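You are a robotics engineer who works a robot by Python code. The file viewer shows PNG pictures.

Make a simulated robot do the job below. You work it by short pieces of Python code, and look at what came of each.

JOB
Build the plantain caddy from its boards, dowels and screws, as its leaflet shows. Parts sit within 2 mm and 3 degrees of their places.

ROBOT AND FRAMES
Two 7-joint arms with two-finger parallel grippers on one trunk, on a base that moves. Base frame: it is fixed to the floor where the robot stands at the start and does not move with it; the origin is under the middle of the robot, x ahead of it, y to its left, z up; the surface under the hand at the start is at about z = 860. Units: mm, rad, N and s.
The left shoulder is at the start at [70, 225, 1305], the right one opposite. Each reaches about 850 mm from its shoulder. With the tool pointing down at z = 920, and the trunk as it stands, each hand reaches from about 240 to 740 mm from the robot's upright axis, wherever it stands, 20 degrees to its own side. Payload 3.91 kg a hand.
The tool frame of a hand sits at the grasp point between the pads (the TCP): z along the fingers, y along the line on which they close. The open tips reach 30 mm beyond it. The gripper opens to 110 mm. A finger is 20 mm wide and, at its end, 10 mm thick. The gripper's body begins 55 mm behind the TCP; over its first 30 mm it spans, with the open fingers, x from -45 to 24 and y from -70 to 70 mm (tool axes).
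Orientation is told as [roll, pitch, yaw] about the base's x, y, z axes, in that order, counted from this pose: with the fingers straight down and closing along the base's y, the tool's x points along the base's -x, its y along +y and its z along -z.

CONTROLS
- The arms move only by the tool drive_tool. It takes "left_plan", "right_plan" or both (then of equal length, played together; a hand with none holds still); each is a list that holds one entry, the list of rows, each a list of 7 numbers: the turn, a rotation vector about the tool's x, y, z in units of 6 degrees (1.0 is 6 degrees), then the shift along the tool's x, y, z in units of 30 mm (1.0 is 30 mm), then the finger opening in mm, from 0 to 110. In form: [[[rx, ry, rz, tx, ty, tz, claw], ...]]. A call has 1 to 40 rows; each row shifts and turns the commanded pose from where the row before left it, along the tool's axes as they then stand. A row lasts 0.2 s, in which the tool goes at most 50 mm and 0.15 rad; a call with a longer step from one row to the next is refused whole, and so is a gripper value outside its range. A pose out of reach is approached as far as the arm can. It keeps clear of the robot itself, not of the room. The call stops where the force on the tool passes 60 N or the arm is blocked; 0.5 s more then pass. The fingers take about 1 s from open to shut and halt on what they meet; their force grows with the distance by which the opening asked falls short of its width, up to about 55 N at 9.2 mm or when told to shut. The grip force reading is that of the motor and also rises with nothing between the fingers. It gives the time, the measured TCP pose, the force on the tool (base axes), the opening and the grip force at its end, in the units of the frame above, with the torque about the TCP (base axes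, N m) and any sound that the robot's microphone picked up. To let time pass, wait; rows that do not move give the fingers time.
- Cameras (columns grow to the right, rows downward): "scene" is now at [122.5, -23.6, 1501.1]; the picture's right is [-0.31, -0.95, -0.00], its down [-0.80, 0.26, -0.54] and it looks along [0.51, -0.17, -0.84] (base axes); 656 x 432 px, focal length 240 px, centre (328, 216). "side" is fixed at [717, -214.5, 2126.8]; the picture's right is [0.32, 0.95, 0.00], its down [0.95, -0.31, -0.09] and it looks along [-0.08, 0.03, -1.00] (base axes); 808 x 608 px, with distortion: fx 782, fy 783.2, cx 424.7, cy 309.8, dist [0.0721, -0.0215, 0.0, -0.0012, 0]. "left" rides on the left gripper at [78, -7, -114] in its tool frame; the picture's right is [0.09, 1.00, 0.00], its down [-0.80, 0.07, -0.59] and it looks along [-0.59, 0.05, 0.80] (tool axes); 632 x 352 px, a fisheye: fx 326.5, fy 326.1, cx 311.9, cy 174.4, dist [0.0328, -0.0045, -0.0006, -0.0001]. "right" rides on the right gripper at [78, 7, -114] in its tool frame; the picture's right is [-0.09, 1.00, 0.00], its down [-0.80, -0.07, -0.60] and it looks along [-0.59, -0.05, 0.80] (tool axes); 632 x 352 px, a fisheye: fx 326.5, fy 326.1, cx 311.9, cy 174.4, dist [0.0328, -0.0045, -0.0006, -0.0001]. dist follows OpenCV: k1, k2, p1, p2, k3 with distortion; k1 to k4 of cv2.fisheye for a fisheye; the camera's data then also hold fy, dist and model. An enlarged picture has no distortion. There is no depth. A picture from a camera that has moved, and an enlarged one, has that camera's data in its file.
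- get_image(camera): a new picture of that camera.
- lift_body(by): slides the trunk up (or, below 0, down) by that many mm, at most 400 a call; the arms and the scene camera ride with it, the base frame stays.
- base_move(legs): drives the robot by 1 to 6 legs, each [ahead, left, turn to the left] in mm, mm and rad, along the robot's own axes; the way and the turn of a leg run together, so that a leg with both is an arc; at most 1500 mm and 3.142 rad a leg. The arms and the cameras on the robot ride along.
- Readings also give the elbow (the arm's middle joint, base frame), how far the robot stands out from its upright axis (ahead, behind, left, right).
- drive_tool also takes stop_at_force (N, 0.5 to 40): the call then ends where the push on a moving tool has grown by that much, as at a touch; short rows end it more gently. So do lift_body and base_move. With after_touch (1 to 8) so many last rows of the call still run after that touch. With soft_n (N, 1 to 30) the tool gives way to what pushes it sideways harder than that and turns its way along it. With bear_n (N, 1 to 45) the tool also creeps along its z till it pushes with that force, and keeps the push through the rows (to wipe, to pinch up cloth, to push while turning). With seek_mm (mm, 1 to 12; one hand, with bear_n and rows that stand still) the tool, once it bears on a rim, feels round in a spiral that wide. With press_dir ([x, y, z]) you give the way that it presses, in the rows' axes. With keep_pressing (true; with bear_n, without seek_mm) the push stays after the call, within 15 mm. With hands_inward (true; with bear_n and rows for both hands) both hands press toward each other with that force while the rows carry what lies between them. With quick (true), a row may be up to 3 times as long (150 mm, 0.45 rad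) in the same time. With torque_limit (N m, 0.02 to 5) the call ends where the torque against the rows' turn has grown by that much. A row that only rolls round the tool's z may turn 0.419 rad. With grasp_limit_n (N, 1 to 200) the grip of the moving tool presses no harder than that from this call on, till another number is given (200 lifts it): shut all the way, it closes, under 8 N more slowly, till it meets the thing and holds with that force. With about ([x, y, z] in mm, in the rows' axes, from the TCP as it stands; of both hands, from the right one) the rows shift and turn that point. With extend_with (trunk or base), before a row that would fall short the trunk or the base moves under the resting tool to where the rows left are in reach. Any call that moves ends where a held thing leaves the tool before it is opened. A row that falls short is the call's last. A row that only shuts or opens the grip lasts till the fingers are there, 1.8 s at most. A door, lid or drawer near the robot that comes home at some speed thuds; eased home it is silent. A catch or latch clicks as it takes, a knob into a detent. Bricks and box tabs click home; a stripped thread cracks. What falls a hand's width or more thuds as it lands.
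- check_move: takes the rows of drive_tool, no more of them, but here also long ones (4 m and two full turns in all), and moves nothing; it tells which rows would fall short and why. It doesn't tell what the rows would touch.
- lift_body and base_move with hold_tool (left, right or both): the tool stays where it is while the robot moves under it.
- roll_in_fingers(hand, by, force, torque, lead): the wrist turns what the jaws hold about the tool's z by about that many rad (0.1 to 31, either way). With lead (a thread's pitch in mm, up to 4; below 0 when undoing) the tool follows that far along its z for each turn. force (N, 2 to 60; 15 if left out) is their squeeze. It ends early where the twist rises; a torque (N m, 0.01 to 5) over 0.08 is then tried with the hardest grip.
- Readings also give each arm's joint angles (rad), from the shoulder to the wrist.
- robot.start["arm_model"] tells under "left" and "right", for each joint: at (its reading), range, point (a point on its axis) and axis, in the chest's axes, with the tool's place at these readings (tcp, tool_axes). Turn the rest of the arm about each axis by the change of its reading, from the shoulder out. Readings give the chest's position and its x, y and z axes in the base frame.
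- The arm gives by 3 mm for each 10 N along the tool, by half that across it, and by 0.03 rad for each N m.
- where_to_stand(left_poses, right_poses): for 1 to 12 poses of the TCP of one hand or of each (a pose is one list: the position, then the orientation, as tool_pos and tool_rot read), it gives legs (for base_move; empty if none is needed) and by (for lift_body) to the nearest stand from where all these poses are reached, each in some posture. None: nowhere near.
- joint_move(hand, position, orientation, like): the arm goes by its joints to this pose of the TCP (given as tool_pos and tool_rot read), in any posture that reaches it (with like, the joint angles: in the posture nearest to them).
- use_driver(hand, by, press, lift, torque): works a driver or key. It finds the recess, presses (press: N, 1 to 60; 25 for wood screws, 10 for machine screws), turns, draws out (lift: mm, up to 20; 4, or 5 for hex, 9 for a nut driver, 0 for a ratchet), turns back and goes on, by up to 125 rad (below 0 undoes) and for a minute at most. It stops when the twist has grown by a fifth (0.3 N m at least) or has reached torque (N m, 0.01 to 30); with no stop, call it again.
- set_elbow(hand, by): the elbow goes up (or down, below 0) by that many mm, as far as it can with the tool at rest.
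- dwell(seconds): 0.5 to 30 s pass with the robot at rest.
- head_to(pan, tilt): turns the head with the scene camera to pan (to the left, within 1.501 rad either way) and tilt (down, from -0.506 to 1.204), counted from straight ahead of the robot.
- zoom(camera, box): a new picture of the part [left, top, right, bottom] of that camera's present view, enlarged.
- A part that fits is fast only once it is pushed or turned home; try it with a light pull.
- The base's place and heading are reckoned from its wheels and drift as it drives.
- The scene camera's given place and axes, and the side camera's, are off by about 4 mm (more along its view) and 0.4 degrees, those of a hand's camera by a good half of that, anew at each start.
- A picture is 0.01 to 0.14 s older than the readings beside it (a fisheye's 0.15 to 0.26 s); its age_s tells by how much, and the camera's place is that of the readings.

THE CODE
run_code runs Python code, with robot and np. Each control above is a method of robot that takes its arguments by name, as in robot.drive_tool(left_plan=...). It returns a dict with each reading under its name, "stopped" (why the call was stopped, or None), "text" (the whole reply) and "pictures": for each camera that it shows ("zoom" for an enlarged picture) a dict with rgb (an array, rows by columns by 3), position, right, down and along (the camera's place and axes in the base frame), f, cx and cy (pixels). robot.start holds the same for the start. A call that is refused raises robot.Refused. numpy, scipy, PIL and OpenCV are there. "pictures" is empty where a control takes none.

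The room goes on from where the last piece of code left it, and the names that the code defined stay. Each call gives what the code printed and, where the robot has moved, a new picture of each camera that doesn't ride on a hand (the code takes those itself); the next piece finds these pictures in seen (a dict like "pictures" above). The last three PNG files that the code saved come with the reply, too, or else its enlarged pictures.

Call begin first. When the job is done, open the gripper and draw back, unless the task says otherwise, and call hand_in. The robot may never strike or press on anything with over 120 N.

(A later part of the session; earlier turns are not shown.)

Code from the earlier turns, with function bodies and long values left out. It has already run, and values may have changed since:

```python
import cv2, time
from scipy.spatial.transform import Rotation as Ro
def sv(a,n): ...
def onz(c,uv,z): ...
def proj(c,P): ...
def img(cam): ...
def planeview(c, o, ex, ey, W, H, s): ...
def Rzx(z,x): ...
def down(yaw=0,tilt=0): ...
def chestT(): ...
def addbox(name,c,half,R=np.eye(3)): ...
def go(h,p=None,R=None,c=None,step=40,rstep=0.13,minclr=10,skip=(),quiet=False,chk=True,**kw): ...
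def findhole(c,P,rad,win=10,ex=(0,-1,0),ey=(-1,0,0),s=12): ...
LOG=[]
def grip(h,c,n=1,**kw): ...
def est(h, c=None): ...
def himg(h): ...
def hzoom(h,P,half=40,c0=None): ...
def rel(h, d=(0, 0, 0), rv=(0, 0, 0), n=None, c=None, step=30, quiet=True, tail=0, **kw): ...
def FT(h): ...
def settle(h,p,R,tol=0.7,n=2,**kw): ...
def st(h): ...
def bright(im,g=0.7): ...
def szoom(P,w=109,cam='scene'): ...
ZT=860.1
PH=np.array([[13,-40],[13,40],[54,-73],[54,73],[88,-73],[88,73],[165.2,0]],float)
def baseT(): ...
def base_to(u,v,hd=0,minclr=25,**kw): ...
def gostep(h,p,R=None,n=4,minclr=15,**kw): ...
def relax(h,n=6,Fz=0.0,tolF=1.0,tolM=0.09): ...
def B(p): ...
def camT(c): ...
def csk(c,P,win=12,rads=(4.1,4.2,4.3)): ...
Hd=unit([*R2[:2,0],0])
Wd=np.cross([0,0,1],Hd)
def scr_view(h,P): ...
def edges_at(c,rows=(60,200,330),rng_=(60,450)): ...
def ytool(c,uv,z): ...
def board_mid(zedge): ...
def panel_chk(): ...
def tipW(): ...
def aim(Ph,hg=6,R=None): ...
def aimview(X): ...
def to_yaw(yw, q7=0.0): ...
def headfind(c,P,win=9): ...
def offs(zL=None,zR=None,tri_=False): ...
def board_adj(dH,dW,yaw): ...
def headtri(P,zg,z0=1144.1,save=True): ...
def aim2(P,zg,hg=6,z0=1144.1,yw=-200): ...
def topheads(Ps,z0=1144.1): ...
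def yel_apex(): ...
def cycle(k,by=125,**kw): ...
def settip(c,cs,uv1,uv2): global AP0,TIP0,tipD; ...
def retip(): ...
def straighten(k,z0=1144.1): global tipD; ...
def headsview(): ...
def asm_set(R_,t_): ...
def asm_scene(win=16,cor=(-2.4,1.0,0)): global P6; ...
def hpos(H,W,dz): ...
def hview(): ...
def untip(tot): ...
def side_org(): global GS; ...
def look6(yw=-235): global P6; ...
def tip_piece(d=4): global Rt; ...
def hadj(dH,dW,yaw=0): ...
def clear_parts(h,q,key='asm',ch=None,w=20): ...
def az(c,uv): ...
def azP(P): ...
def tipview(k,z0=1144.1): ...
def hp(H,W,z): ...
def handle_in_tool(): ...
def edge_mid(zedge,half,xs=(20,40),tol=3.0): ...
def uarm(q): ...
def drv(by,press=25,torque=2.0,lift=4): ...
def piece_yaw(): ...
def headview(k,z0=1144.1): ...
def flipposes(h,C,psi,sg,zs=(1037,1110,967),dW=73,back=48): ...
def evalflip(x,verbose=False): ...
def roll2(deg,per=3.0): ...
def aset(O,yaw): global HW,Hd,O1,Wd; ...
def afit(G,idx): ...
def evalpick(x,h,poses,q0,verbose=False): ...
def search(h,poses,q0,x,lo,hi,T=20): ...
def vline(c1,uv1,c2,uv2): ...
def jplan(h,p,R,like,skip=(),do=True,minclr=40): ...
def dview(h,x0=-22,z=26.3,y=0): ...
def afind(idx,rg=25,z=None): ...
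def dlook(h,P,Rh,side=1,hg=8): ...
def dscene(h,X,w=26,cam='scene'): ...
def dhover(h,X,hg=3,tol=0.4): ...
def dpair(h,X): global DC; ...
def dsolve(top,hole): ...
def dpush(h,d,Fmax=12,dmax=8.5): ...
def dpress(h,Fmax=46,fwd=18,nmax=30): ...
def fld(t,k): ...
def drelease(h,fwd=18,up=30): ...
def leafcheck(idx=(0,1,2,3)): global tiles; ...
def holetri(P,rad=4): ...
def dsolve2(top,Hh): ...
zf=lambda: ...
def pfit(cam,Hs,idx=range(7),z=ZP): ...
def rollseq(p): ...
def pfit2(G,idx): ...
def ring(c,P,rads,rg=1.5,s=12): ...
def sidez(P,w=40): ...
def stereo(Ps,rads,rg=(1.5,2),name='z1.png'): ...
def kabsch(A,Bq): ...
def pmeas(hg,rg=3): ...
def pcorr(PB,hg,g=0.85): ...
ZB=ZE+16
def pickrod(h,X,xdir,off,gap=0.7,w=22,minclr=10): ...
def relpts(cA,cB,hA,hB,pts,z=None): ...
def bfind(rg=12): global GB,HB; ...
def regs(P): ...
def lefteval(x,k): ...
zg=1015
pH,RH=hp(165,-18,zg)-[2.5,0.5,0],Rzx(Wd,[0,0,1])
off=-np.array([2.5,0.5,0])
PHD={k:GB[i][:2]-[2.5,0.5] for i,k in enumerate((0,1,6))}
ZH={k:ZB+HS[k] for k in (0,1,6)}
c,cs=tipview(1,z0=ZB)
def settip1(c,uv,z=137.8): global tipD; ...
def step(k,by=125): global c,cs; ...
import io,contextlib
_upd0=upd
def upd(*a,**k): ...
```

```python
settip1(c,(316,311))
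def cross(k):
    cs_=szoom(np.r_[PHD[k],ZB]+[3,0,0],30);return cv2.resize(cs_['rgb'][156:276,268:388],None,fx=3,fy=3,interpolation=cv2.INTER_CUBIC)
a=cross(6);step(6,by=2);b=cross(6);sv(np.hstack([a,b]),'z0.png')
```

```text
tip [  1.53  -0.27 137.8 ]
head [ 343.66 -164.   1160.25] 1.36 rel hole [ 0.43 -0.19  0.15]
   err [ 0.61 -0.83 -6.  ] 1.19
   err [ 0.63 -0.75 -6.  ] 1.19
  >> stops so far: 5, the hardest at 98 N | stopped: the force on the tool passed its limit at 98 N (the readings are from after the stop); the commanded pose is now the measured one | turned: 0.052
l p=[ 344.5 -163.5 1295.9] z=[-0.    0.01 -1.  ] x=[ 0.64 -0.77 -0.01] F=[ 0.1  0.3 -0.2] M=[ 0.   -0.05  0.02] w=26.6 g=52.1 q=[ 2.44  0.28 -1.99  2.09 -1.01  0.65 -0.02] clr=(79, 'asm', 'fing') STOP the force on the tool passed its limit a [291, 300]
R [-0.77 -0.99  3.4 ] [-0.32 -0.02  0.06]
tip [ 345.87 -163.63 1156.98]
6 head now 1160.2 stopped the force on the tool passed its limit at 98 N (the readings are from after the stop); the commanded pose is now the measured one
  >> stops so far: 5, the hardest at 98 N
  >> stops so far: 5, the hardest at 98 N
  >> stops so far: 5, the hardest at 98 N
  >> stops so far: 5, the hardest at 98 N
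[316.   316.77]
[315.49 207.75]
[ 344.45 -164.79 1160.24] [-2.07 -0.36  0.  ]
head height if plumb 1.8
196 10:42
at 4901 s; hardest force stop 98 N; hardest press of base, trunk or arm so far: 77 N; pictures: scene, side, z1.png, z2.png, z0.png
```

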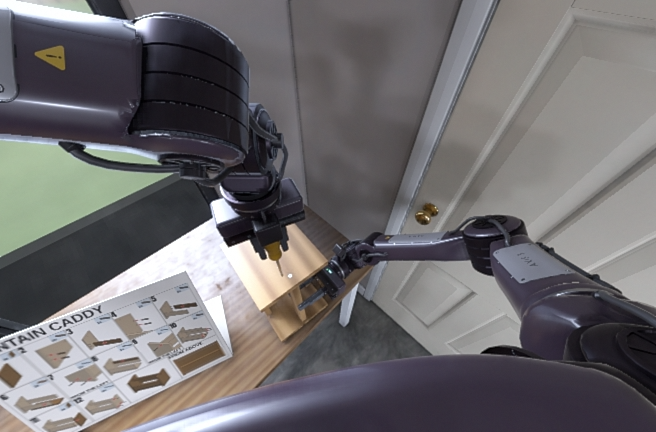

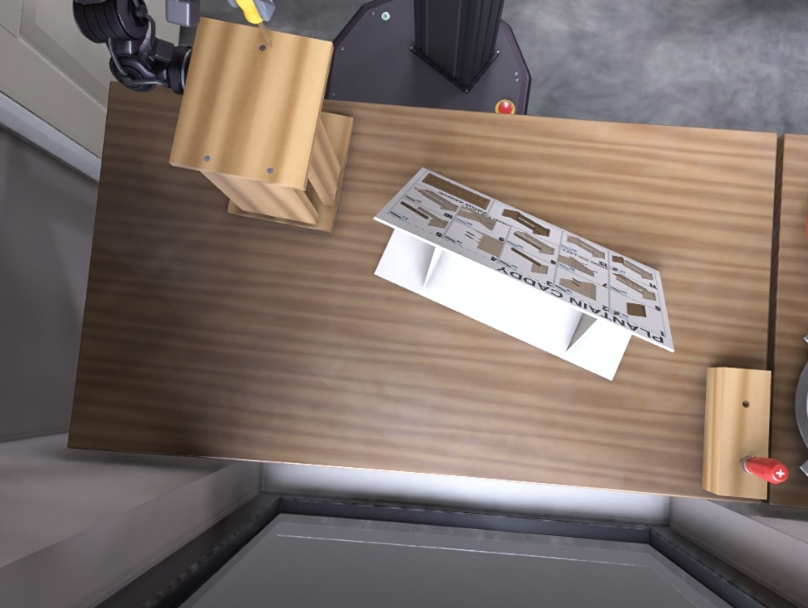

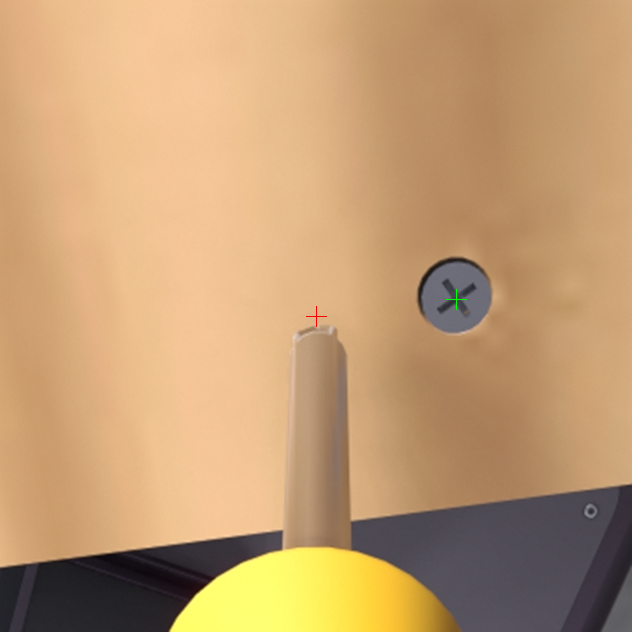

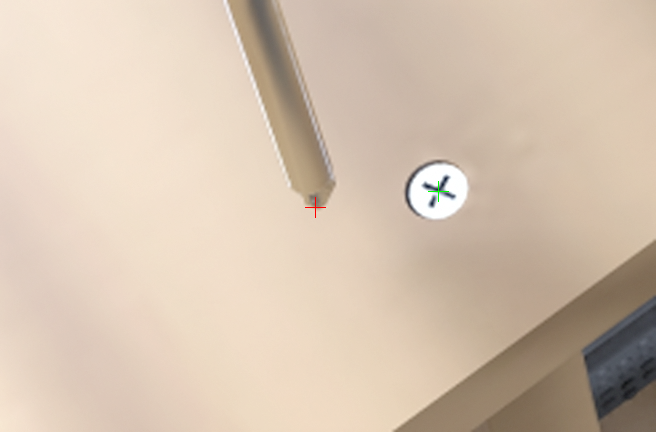

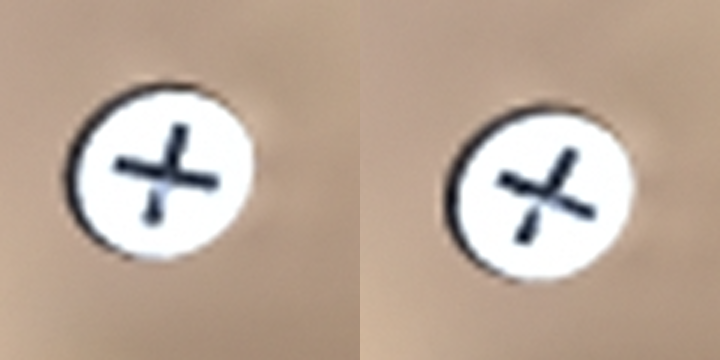

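```python
def upd(*a,**k):
    b=io.StringIO()
    with contextlib.redirect_stdout(b): o=_upd0(*a,**k)
    s=b.getvalue().replace('stops so far: 5, the hardest at 98 N','')
    if s.replace('>>','').replace('|','').strip(): print(s,end='')
    return o
t=[str(l) for l in LOG if 'turned:' in str(l)][-1];print([x for x in t.split('\n') if not x.startswith(('left_','right_'))])
rel('left',[0,0,35],n=2);gostep('left',B([430,200,1350]),down(-200),n=2,minclr=30)
h='right';relax(h);grip(h,50,n=2);pe,Re=est(h);rel(h,-Re[:,2]*45,n=4,tail=1);print(st(h))
upd(robot.head_to(pan=0.1,tilt=0.9))
HS={0:0,1:0,6:0};ZTOP=1160.1;bfind(2);sv(himg(h)['rgb'],'z1.png')
```

```text
['clock: 4897.4', 'trunk travel left (down, up): [-932.0, 8.0]', 'robot x, y, heading: [38.4, 14.2, -1.018]', 'stands out: [515.0, 265.0, 359.0, 433.0]', 'chest position: [41.3, 7.0, 1435.6]', 'chest axes: [[0.5242, -0.8516, -0.0032], [0.8516, 0.5242, 0.0005], [0.0012, -0.003, 1.0]]', 'head pan, tilt: [-0.199, 0.899]', 'hardest press of base, trunk or arm so far: 77 N', 'stops so far: 5, the hardest at 98 N', 'stopped: the force on the tool passed its limit at 98 N (the readings are from after the stop); the commanded pose is now the measured one', 'turned: 0.052']
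l p=[ 504.8  -55.5 1352.9] z=[ 0. -0. -1.] x=[ 0.94 -0.34  0.  ] F=[-0.1  0.4 -1.2] M=[-0.02  0.   -0.01] w=26.6 g=52.4 q=[ 2.62  0.68 -2.27  2.   -1.31  0.71 -0.18] clr=(137, 'asm', 'fing')
relaxed [-1.66  0.62  0.39] [-0.24 -0.03 -0.17]
r p=[ 336.5 -227.9 1015.1] z=[0.12 0.99 0.01] x=[-0.   -0.01  1.  ] F=[-0.2 -0.1  0.8] M=[-0.02 -0.03  0.02] w=50.4 g=0.0 q=[ 0.98  0.54 -1.92  1.11 -0.23  1.36 -2.61] clr=(-53, 'asm', 'fing')
[3.6, 3.2, 4.2] [[-0.4, 1.8], [-0.1, 1.5], [-0.5, 1.2]]
O [ 510.78 -184.15 1144.1 ] yaw -7.18 resid(H,W) [[0.19, 0.21], [-0.32, -0.08], [0.13, -0.13]]
at 4913 s; hardest press of base, trunk or arm so far: 77 N; pictures: scene, side, z0.png, z1.png
```

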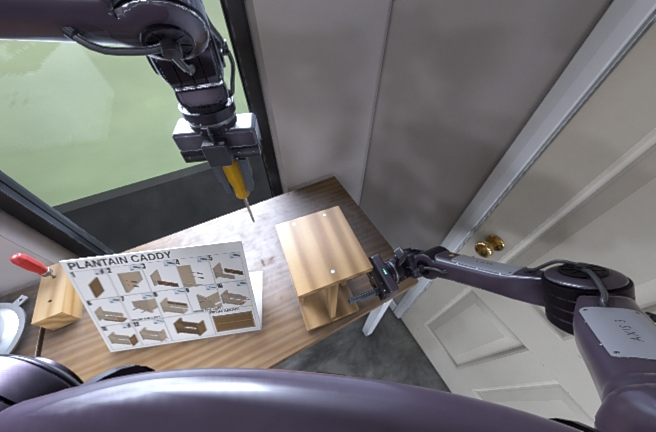

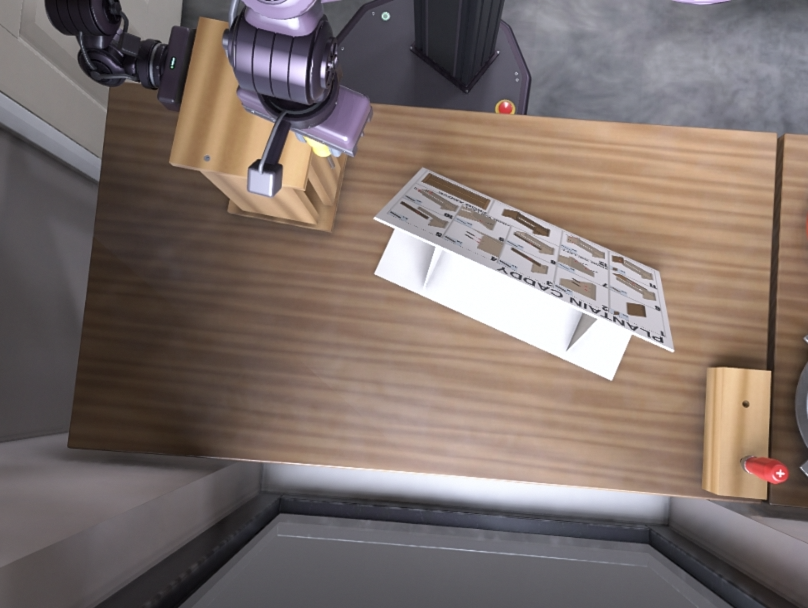

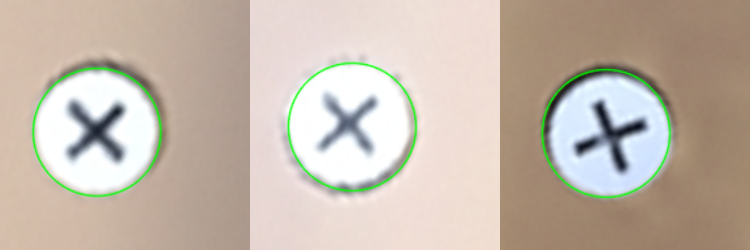

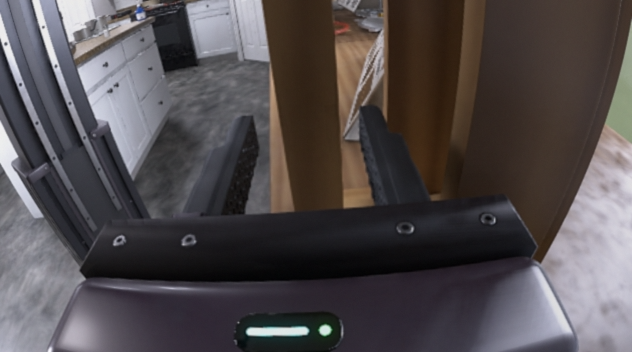

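```python
go(h,hp(165,-110,zg)+off,RH,skip=('asm',),quiet=True)
go(h,hp(175,-150,zg-30)+off,down(260,-85),skip=('asm',))
Pf=hp(165,-8,ZT+16)+off
c=hzoom(h,Pf,70)
def hview(c,H0,W0,z,win=40,s=9):
    o=hp(H0-win,W0+win,z)+off;im,m=planeview(c,o,-Wd,Hd,2*win,2*win,s);return bright(im)
sv(hview(c,165,-8,ZT+16),'z1.png');sv(himg(h)['rgb'],'z0.png')
cs=szoom(Pf,50);sv(hview(cs,165,-8,ZT+16),'z2.png')
```

```text
r p=[ 315.1 -314.1  985.2] z=[ 0.18  0.98 -0.09] x=[0.01 0.09 1.  ] F=[-0.4  0.7  0.1] M=[-0.02 -0.04 -0.02] w=50.4 g=0.2 q=[ 1.    0.56 -2.01  0.91 -0.17  1.49 -2.62] clr=(34, 'knob', 'wrist')
at 4915 s; hardest press of base, trunk or arm so far: 77 N; pictures: scene, side, z1.png, z0.png, z2.png
```

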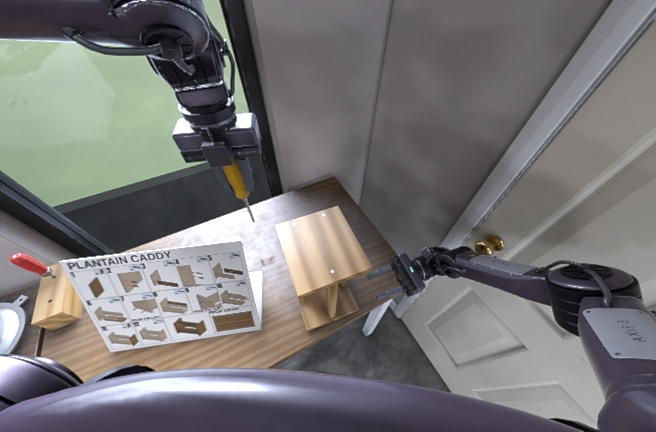

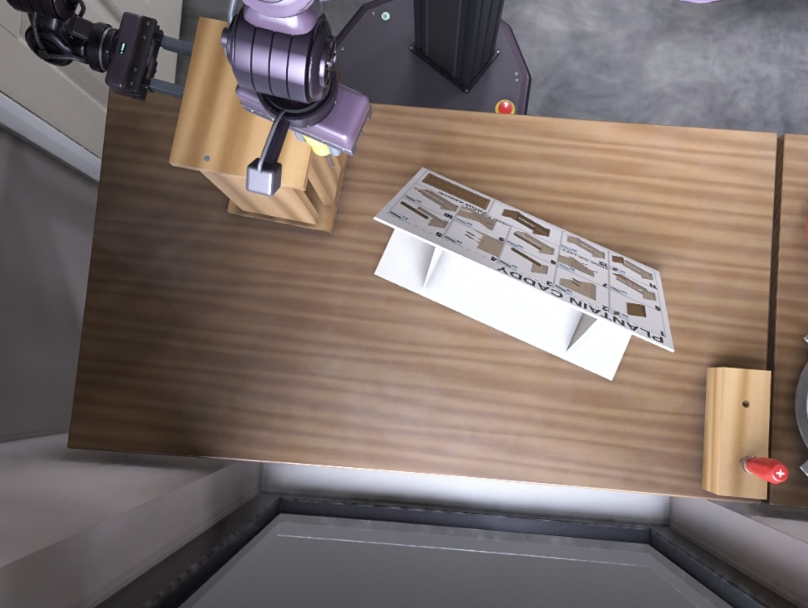

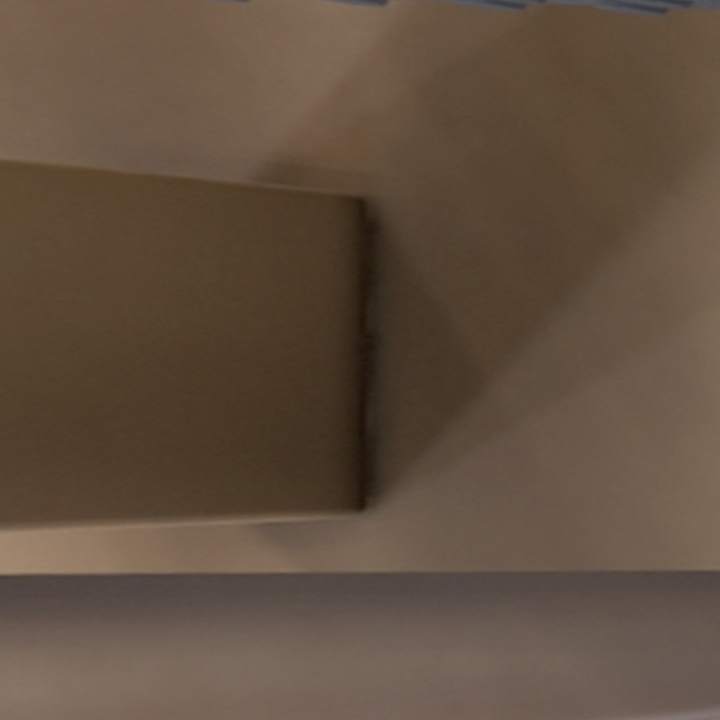

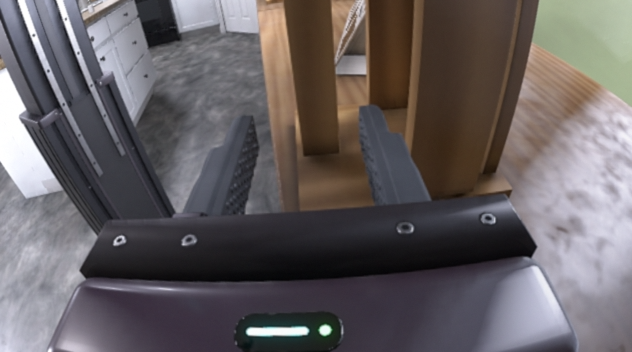

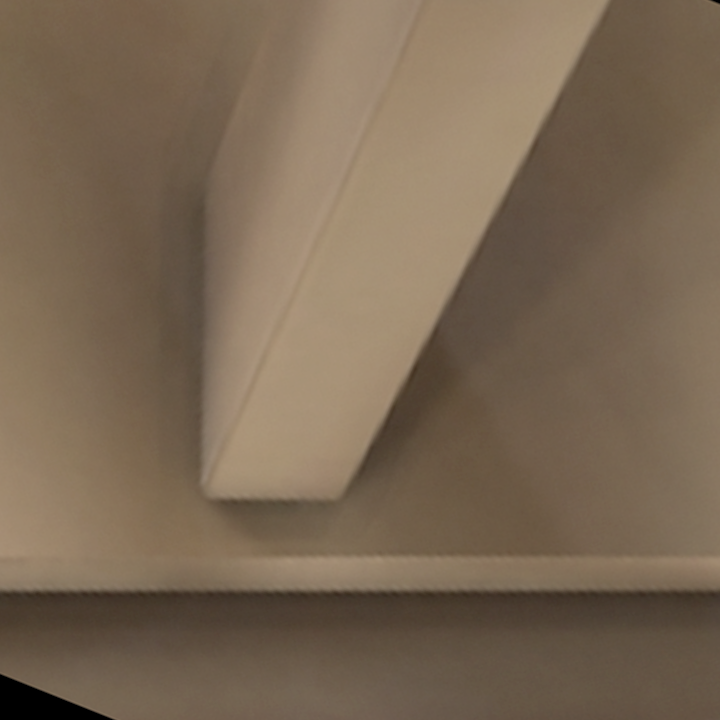

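```python
gostep(h,hp(205,-140,1060),down(256,-90),n=1,minclr=12)
gostep(h,hp(210,-140,1200),down(252,-90),n=2,minclr=12)
gostep(h,B([385,-140,1310]),down(280+baseT()[2],-90),n=2,minclr=15)
gostep('left',B([450,220,1345]),down(-90+baseT()[2]),n=2,minclr=30)
base_to(60,150,-15);base_to(110,320,0)
upd(robot.head_to(pan=0.3,tilt=0.7))
cz=szoom([790,550,960],100);sv(cz['rgb'],'z1.png');print(st('left'))
```

```text
r p=[ 292.  -294.3 1058.6] z=[ 0.24  0.97 -0.  ] x=[0. 0. 1.] F=[-0.1 -0.4  0.6] M=[-0.01 -0.01  0.03] w=50.4 g=0.0 q=[ 1.04  0.85 -1.9   1.35 -0.19  1.34 -2.56] clr=(21, 'asm', 'fing')
r p=[ 284.2 -296.8 1199.1] z=[0.31 0.95 0.  ] x=[-0. -0.  1.] F=[-0.6 -0.6 -0.1] M=[-0.03 -0.01  0.02] w=50.4 g=0.0 q=[ 1.11  1.18 -1.65  1.8  -0.31  1.19 -2.39] clr=(44, 'asm', 'fing')
r p=[ 277.  -306.6 1309.4] z=[0.42 0.91 0.  ] x=[-0. -0.  1.] F=[0.1 0.2 1.3] M=[-0.08  0.02  0.04] w=50.4 g=0.0 q=[ 1.1   1.43 -1.42  2.06 -0.16  1.1  -2.03] clr=(104, 'wall', 'upper')
l p=[ 535.5  -48.9 1345.3] z=[-0.  0. -1.] x=[0.57 0.82 0.  ] F=[-0.4 -0.2 -1.1] M=[0.   0.02 0.01] w=26.6 g=52.2 q=[ 2.56  0.7  -2.27  1.91 -1.36  0.66  1.01] clr=(164, 'asm', 'fing')
base [ 61.9 150.7 -15.9] (96, 'asm', 'blk', 'right') None
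base [108.5 320.8  -0.3] (97, 'asm', 'blk', 'right') None
l p=[ 558.5  537.4 1344.8] z=[-0. -0. -1.] x=[ 0.  1. -0.] F=[-0.1  0.3 -1. ] M=[ 0.01 -0.03 -0.01] w=26.6 g=52.1 q=[ 2.56  0.7  -2.27  1.91 -1.36  0.67  1.01] clr=(262, 'leaf', 'fing')
at 4930 s; hardest press of base, trunk or arm so far: 77 N; pictures: scene, side, z1.png
```

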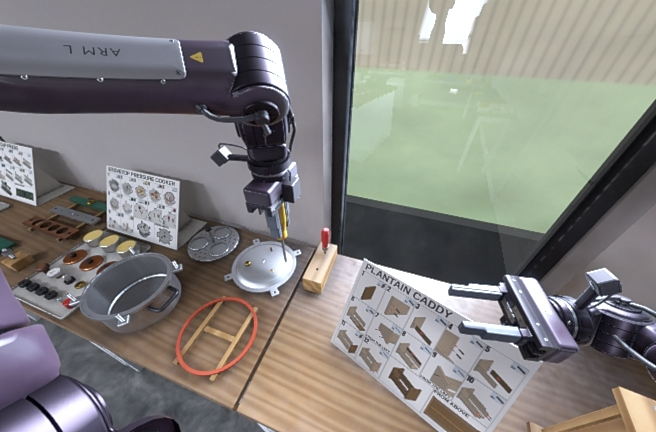

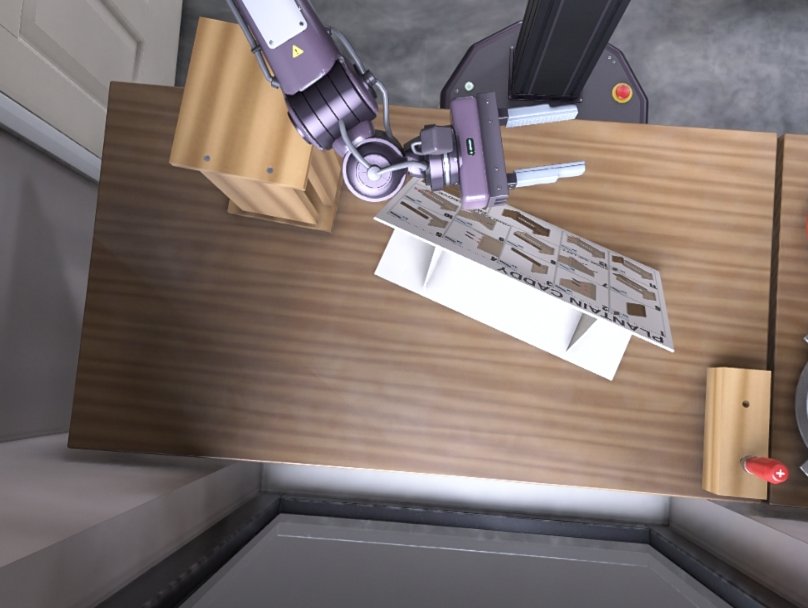

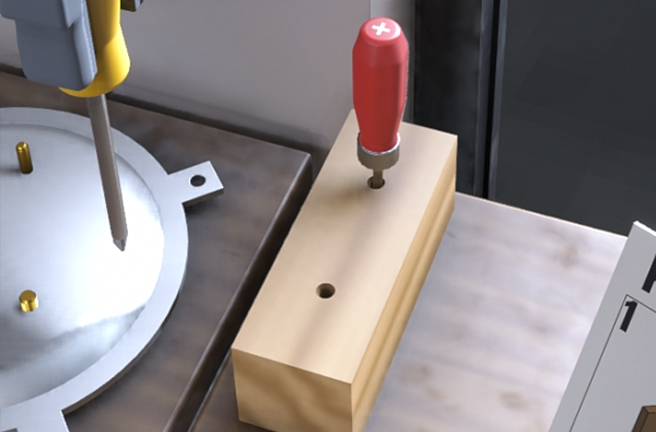

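```python
h='left';settip1(c,(315.5,327)) if False else None
tipD=np.array([0.3,-0.3,137.8])
Yh=onz(cz,(326,291),929.7);Rh=onz(cz,(376,183),929.7);Rt=onz(cz,(381,28),1057.5);print(Yh,Rh,Rt)
addbox('block',np.r_[(Yh+Rh)[:2]/2,895.],[97,36,35],np.eye(3));addbox('red',np.r_[Rt[:2],993.],[16,16,65],np.eye(3))
Rd=down(-90)
gostep(h,Yh+[-12,0,165]-Rd@tipD,Rd,n=3,minclr=30)
upd(robot.lift_body(by=-45,hold_tool='both'));print(st('right'))
go(h,Yh+[-12,0,14]-Rd@tipD,Rd);rel(h,tail=2)
c=hzoom(h,Yh,14);Xh,rr,e,im=findhole(c,Yh,4,10);print(Xh,rr,e)
i1=c['rgb'].copy();T=tipW();cv2.drawMarker(i1,tuple(np.int32(proj(c,T))),(255,0,0));cv2.drawMarker(i1,tuple(np.int32(proj(c,Xh))),(0,255,0));sv(i1,'z1.png')
```

```text
[761.82 542.38 929.7 ] [846.26 539.46 929.7 ] [ 848.51  535.89 1057.5 ]
l p=[ 750.4  541.8 1229.8] z=[ 0.  0. -1.] x=[-0.  1.  0.] F=[ 0.  -0.1 -0.7] M=[ 0.   -0.01  0.03] w=26.6 g=52.4 q=[ 1.97  0.27 -2.36  0.95 -1.22  0.69  0.66] clr=(94, 'backL', 'body')
r p=[ 490.4  182.2 1309.5] z=[-0.17  0.98  0.  ] x=[-0. -0.  1.] F=[ 0.6 -0.2 -0.8] M=[-0.01 -0.02 -0.02] w=50.4 g=0.1 q=[ 1.13  1.47 -1.33  2.11 -0.13  1.09 -1.89] clr=(118, 'asm', 'fore')
l p=[ 749.9  540.8 1081. ] z=[-0.  0. -1.] x=[-0.  1.  0.] F=[-0.4 -0.2 -0.7] M=[0.   0.02 0.  ] w=26.6 g=52.0 q=[ 1.73  0.29 -2.23  0.88 -1.16  0.5   0.65] clr=(52, 'red', 'fing')
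[762.66 541.37 929.7 ] 4.861895250273138 0.2268399436137036
at 4938 s; hardest press of base, trunk or arm so far: 77 N; pictures: scene, side, z1.png
```

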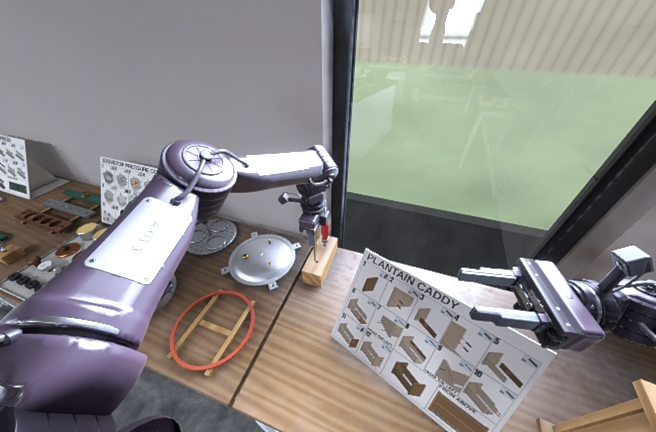

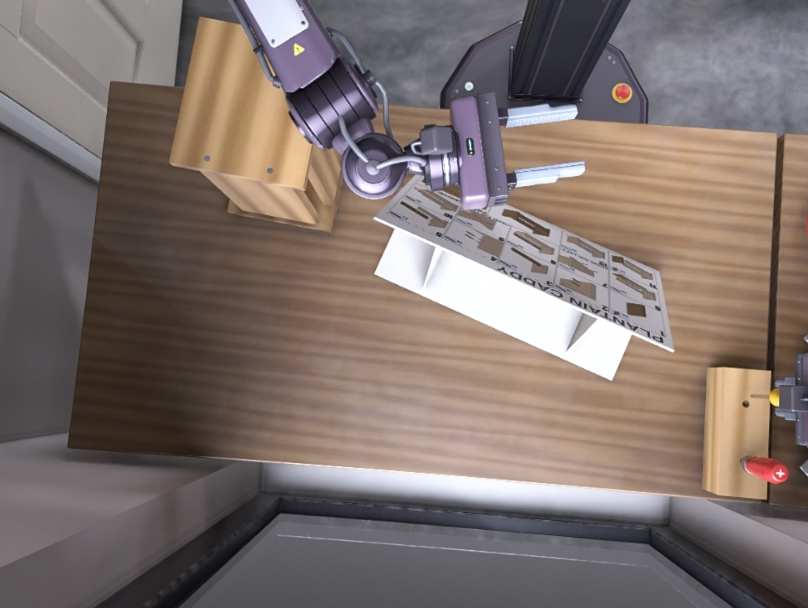

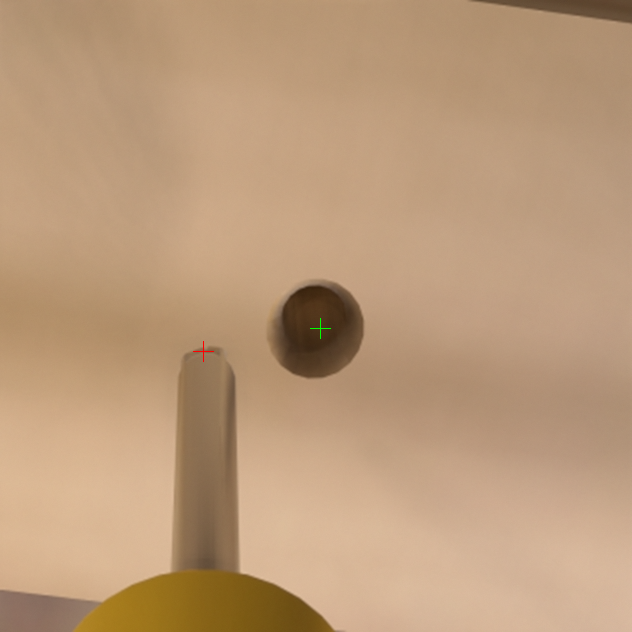

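```python
Xh=onz(c,(315,328),929.7);settip1(c,(204,348))
pe,Re=settle(h,Xh+[0,0,7]-Rd@tipD,Rd,n=3);print(pe+Re@tipD-Xh)
r=rel(h,[0,0,-20],n=8,stop_at_force=4);print(r['stopped'],tipW()-Xh,FT(h))
if not r['stopped']:
    r=rel(h,[0,0,-56],n=22,stop_at_force=4);rel(h,tail=2);print(r['stopped'],tipW()-Xh,st(h))
sv(szoom(Yh+[0,0,60],80)['rgb'],'z1.png')
```

```text
tip [  0.72  -0.29 137.8 ]
[-0.57 -0.18  6.26]
None [ -0.19  -2.3  -12.07] [-0.31 -0.03 -1.6 ]
None [ -0.86  -0.22 -66.11] l p=[ 761.7  539.6 1002. ] z=[-0.  0. -1.] x=[-0.  1.  0.] F=[-0.2 -0.2  2.2] M=[-0.01  0.06  0.01] w=26.6 g=52.4 q=[ 1.52  0.14 -2.31  0.56 -1.07  0.57  0.59] clr=(9, 'red', 'body')
at 4948 s; hardest press of base, trunk or arm so far: 77 N; pictures: scene, side, z1.png
```

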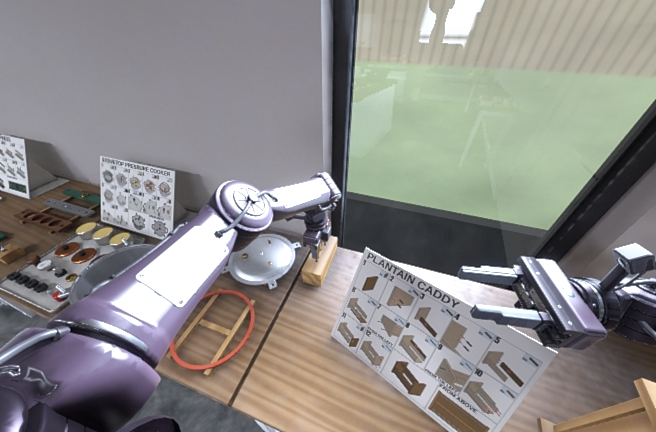

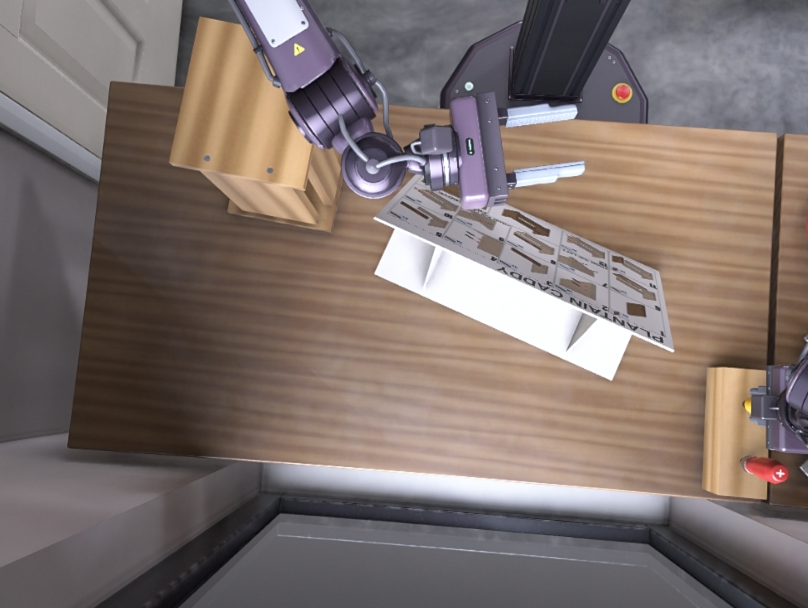

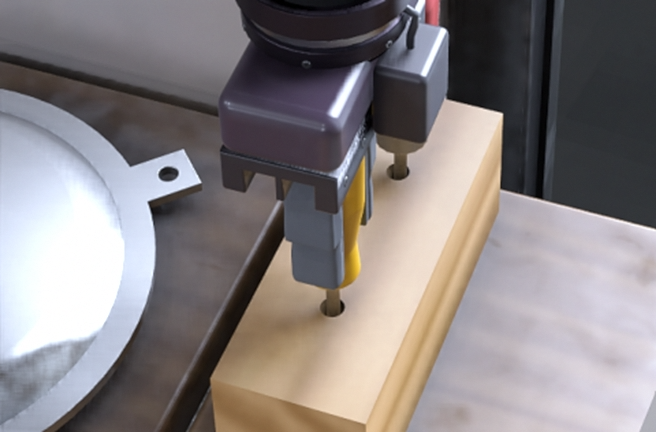

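```python
grip(h,44,n=2);print(FT(h))
r=rel(h,[0,0,105],n=10,stop_at_force=5);print(r['stopped'],st(h))
addbox('yellow',np.r_[Xh[:2],993.],[16,16,65],np.eye(3))
upd(robot.lift_body(by=45,hold_tool='right'))
go(h,[640,560,1230],down(-90))
sv(szoom(Yh+[30,0,60],90)['rgb'],'z1.png')
```

```text
[-0.49 -0.26  2.89]
None l p=[ 760.4  540.1 1104.9] z=[ 0.    0.01 -1.  ] x=[0.   1.   0.01] F=[-0.  -0.7  0.3] M=[-0.01  0.03 -0.01] w=43.7 g=0.0 q=[ 1.75  0.25 -2.21  0.79 -1.24  0.53  0.57] clr=(48, 'red', 'fing')
l p=[ 640.2  560.  1233.3] z=[-0. -0. -1.] x=[ 0.  1. -0.] F=[-0.   0.8  1. ] M=[-0.01 -0.01  0.01] w=43.7 g=0.1 q=[ 2.1   0.68 -2.16  1.59 -1.32  0.4   0.84] clr=(167, 'yellow', 'fing')
at 4957 s; hardest press of base, trunk or arm so far: 77 N; pictures: scene, side, z1.png
```

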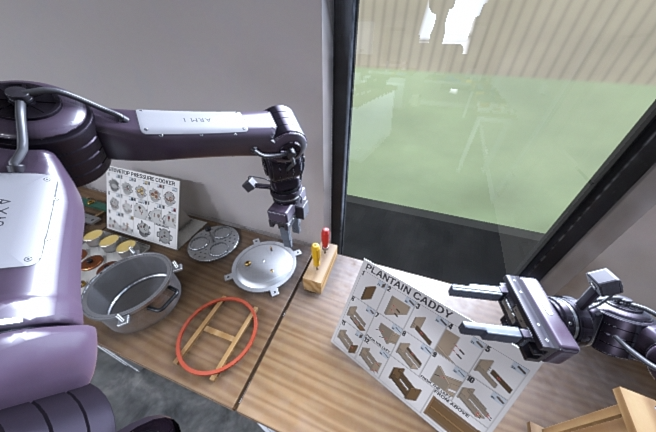

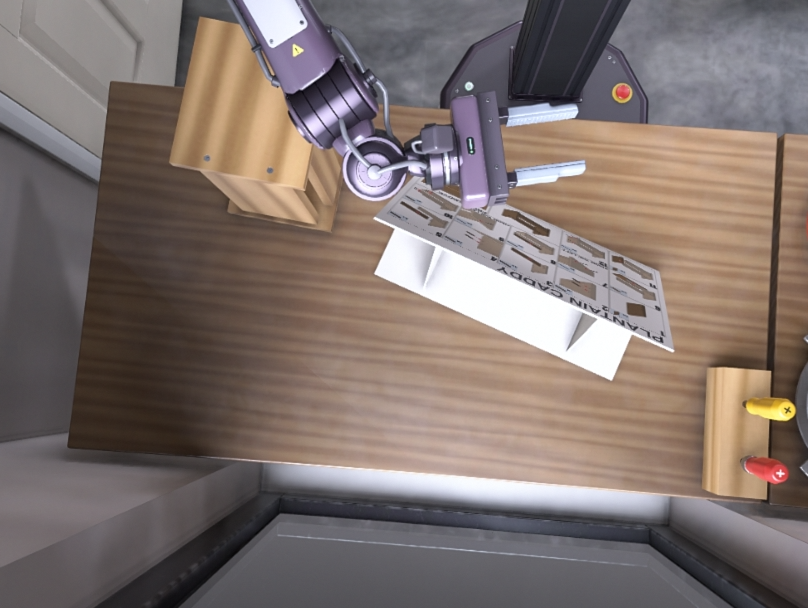

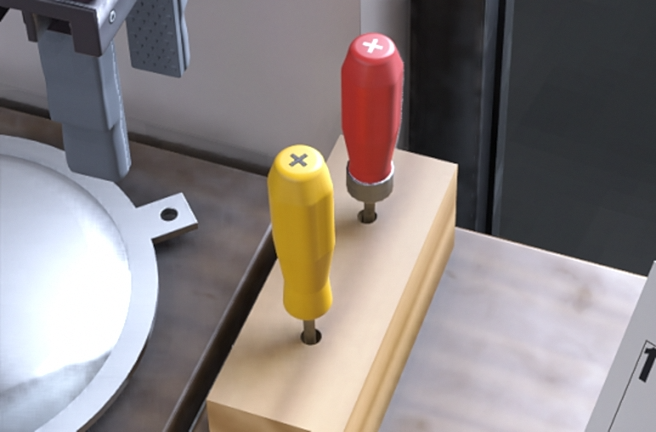

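```python
gostep('left',B([420,260,1300]),down(-90),n=2,minclr=30)
base_to(40,250,0)
upd(robot.head_to(pan=0.0,tilt=0.8))
cz=szoom([500,220,930],190);sv(cz['rgb'],'z1.png')
cz2=szoom([450,130,910],100);sv(cz2['rgb'],'z2.png')
cz3=szoom([520,320,910],100);sv(cz3['rgb'],'z3.png')
```

```text
l p=[ 529.5  580.  1298.3] z=[ 0.  0. -1.] x=[-0.01  1.    0.  ] F=[-0.1  0.4 -0.2] M=[0.01 0.03 0.01] w=43.7 g=0.1 q=[ 2.53  0.91 -2.3   2.05 -1.4   0.51  0.99] clr=(270, 'leaf', 'fing')
base [ 37.9 247.8   0.2] (97, 'asm', 'wrist', 'right') None
at 4963 s; hardest press of base, trunk or arm so far: 77 N; pictures: scene, side, z1.png, z2.png, z3.png
```

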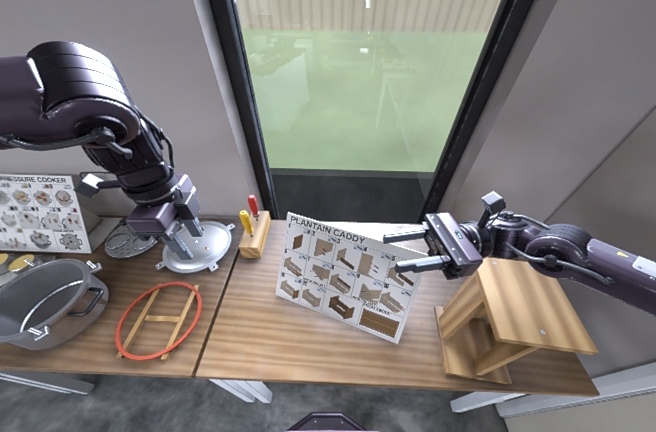

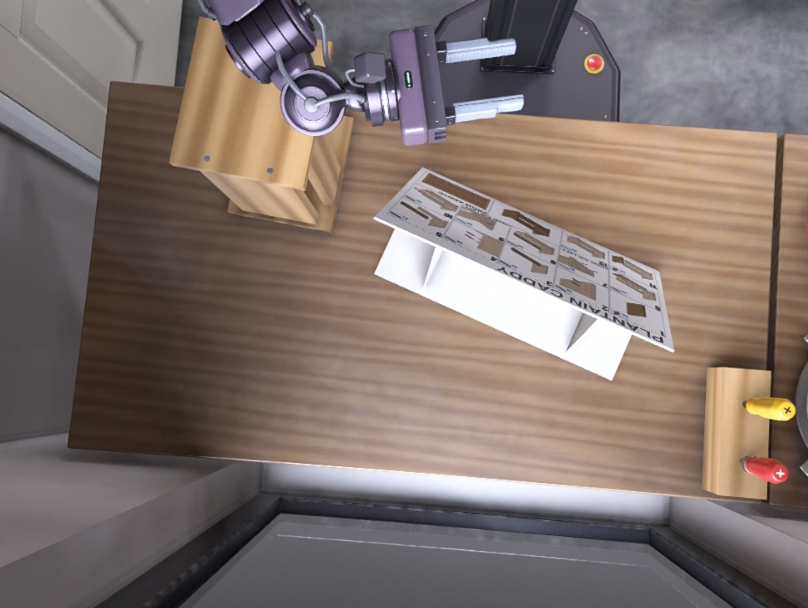

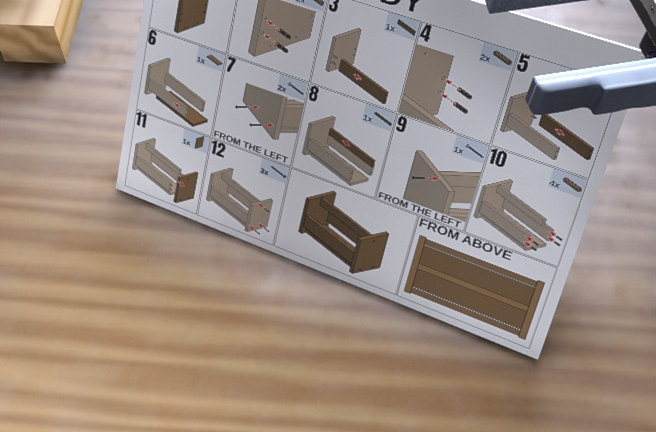

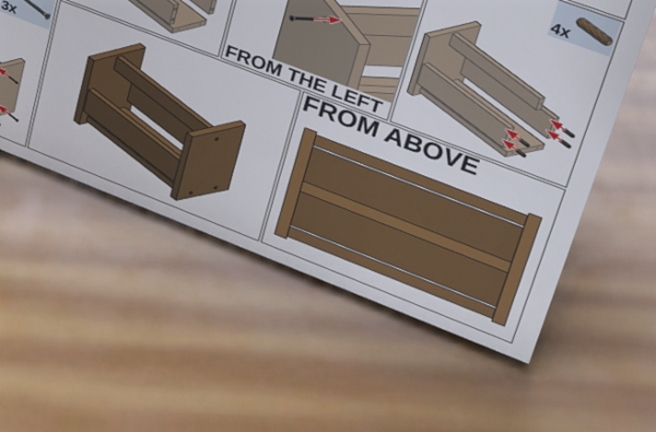

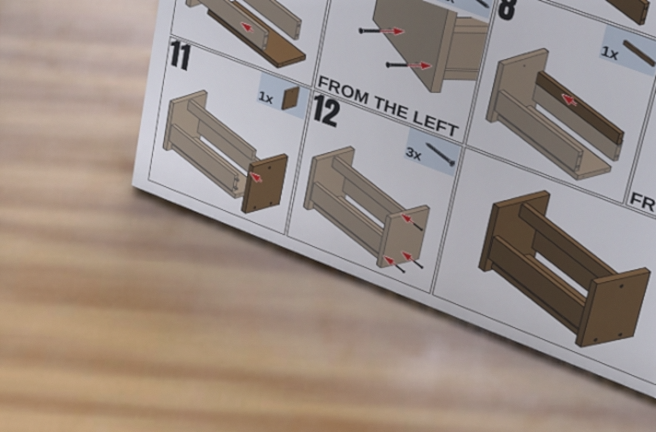

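```python
h='right';zg=1010
def rollpose(th,W=-19,o=np.zeros(3)):
    E=hp(-1.4,0,ZT)+o;Rr=Ro.from_rotvec(Wd*np.deg2rad(th)).as_matrix()
    return E+Rr@(hp(165,W,zg)+o-E),Rr@Rzx(Wd,[0,0,1])
print(rollpose(90)[0],rollpose(90)[1].round(2),rollpose(48)[0])
poses=[(hp(205,-140,zg),down(258,-90),('asm',))]+[(*rollpose(t),('asm',)) for t in (0,25,48,70,90)]+[(*rollpose(90,-130),('asm',))]
x=search(h,poses,[0.98,0.6,-1.9,1.2,-0.2,1.3,-2.5],[110,-10,-15,1380],[40,-60,-40,1300],[165,120,15,1434],T=40)
sv(img('side')['rgb'],'z0.png')
```

```text
[ 658.52 -221.91 1026.5 ] [[ 0.99  0.    0.12]
 [-0.12 -0.    0.99]
 [ 0.   -1.   -0.  ]] [ 509.85 -203.18 1084.06]
[  54.   14.    2. 1318.] (47, (47, 'knob', 'fore', 0), np.float64(0.24), np.float64(0.0))
right 0 [ 0.83  1.71 -2.15  1.81  0.72  1.32 -2.18] (47, 'knob', 'fore') 0.0
right 1 [ 0.49  1.55 -1.58  1.98  0.29  1.05 -2.4 ] (74, 'wall', 'upper') 0.0
right 2 [ 0.62  1.55 -1.43  1.94  0.24  1.06 -1.73] (74, 'wall', 'upper') 0.0
right 3 [ 0.73  1.39 -1.32  1.71  0.1   1.11 -1.23] (84, 'wall', 'upper') 0.0
right 4 [ 0.86  1.13 -1.3   1.35 -0.12  1.22 -0.93] (114, 'wall', 'upper') 0.0
right 5 [ 0.99  0.82 -1.4   0.83 -0.29  1.41 -0.75] (90, 'table', 'body') 0.0
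right 6 [ 1.03  0.77 -1.51  0.44 -0.19  1.76 -0.69] (74, 'wall', 'wrist') 0.0
at 4963 s; hardest press of base, trunk or arm so far: 77 N; pictures: z0.png
```

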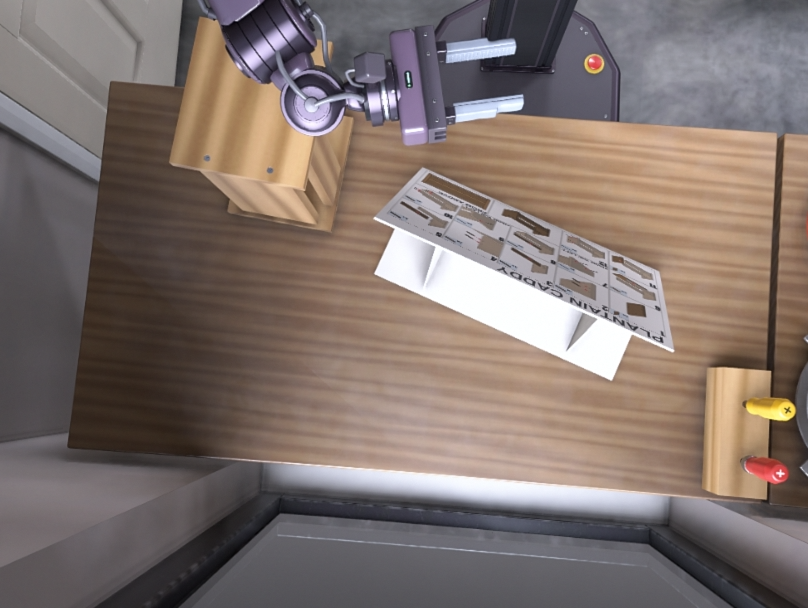

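```python
for x in [(100,20,-10,1370),(90,30,-5,1380),(100,10,-5,1400),(110,20,-15,1380),(120,20,-15,1420),(100,0,-15,1360),(80,20,-5,1350)]:
    print(x,evalpick(np.array(x,float),h,poses,[0.98,0.6,-1.9,1.2,-0.2,1.3,-2.5]))
evalpick(np.array((100,20,-10,1370.)),h,poses,[0.98,0.6,-1.9,1.2,-0.2,1.3,-2.5],True)
sv(img('side')['rgb'],'z0.png')
```

```text
(100, 20, -10, 1370) (np.float64(-53.97442055712642), (41, 'knob', 'fore', 0), np.float64(0.34), np.float64(0.099))
(90, 30, -5, 1380) (np.float64(-44.89203552015931), (47, 'knob', 'wrist', 0), np.float64(0.1), np.float64(0.069))
(100, 10, -5, 1400) (np.float64(-334.08639694063334), (45, 'knob', 'fore', 0), np.float64(0.02), np.float64(0.342))
(110, 20, -15, 1380) (np.float64(-160.11400905838238), (39, 'knob', 'fore', 0), np.float64(0.02), np.float64(0.168))
(120, 20, -15, 1420) (np.float64(-305.6399368312481), (41, 'knob', 'fore', 0), np.float64(0.02), np.float64(0.314))
(100, 0, -15, 1360) (np.float64(-54.245134824030856), (34, 'knob', 'fore', 0), np.float64(0.19), np.float64(0.092))
(80, 20, -5, 1350) (np.float64(17.27632041496496), (44, 'knob', 'fore', 0), np.float64(0.19), np.float64(0.024))
right 0 [ 0.68  1.49 -1.89  1.69  0.27  1.35 -2.51] (41, 'knob', 'fore') 0.0
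right 1 [ 0.8   1.29 -1.89  1.82  0.09  1.08 -2.56] (78, 'wall', 'upper') 0.0
right 2 [ 0.86  1.29 -1.68  1.81 -0.01  1.08 -1.95] (77, 'wall', 'upper') 0.0
right 3 [ 0.91  1.12 -1.53  1.59 -0.11  1.14 -1.45] (91, 'wall', 'upper') 0.0
right 4 [ 0.97  0.85 -1.48  1.19 -0.27  1.26 -1.13] (129, 'wall', 'upper') 0.0
right 5 [ 1.04  0.46 -1.58  0.53 -0.34  1.54 -0.88] (90, 'table', 'body') 0.0
right 6 [ 1.01  0.65 -1.6   0.58  0.01  1.67 -0.57] (88, 'wall', 'wrist') 0.099
at 4963 s; hardest press of base, trunk or arm so far: 77 N; pictures: z0.png
```

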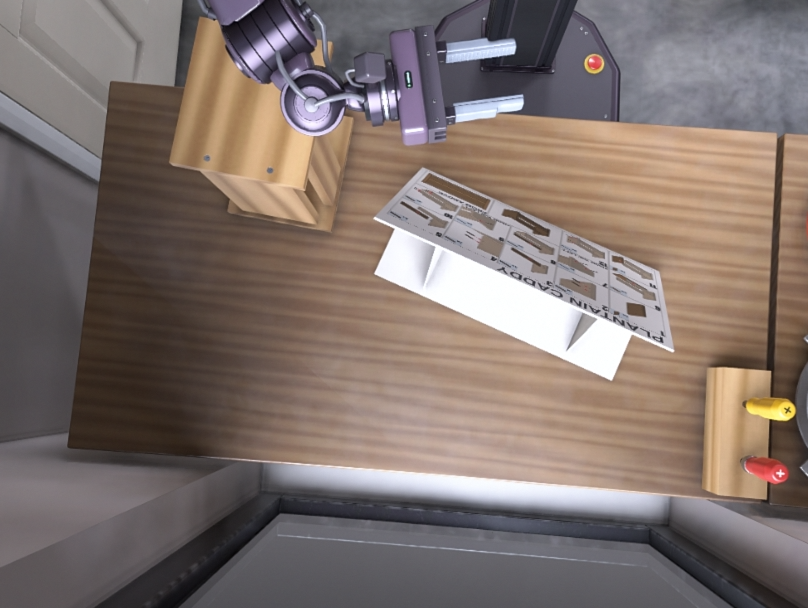

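```python
base_to(85,15,-3)
upd(robot.head_to(pan=-0.4,tilt=0.85))
gostep(h,hp(205,-150,1270),down(258,-90),n=3,minclr=30)
upd(robot.lift_body(by=float(1345-chestT()[0][2]),hold_tool='both'));print(chestT()[0]);print(st('left'));print(st(h))
c=camT(img('scene'));im=c['rgb'].copy()
for Hh_ in(-1.4,189):
    for W_ in(-85.3,85.3): cv2.circle(im,tuple(np.int32(proj(c,hp(Hh_,W_,ZB)))),2,(0,255,0),-1)
sv(cv2.resize(im,None,fx=1.5,fy=1.5),'z1.png')
Ps=[hp(*PH[i][:2],ZB) for i in(0,1,6)];res=[csk(szoom(P,70),P,22) for P in Ps];print([round(r[2],1) for r in res],(np.array([r[0] for r in res])-Ps)[:,:2].round(1).tolist());sv(np.hstack([cv2.resize(r[3],(250,250)) for r in res]),'z0.png')
```

```text
base [85.3 13.4 -3.1] (71, 'wall', 'upper', 'right') None
r p=[ 288.2 -307.2 1272.9] z=[ 0.21  0.98 -0.  ] x=[0. 0. 1.] F=[ 0.1 -0.5 -0.2] M=[ 0.01  0.01 -0.01] w=50.4 g=0.0 q=[ 0.86  2.2  -1.75  2.2   0.11  1.45 -2.32] clr=(103, 'wall', 'fore')
[  88.38    9.7  1345.5 ]
l p=[ 519.4  251.2 1301.3] z=[ 0. -0. -1.] x=[0.04 1.   0.  ] F=[ 0.3 -0.7  0.5] M=[0.01 0.03 0.02] w=43.7 g=0.1 q=[ 2.78  0.75 -2.4   1.93 -1.46  0.77  0.87] clr=(169, 'leaf', 'fing')
r p=[ 289.9 -306.3 1272.4] z=[ 0.21  0.98 -0.  ] x=[0. 0. 1.] F=[ 0.  -0.1 -0.9] M=[ 0.02 -0.02 -0.04] w=50.4 g=0.1 q=[ 1.17  2.45 -1.66  2.33  0.08  1.55 -1.96] clr=(103, 'wall', 'wrist')
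[3.6, 3.5, 4.3] [[-7.4, -9.5], [-5.7, -9.8], [-6.5, -6.8]]
at 4973 s; hardest press of base, trunk or arm so far: 77 N; pictures: scene, side, z1.png, z0.png
```

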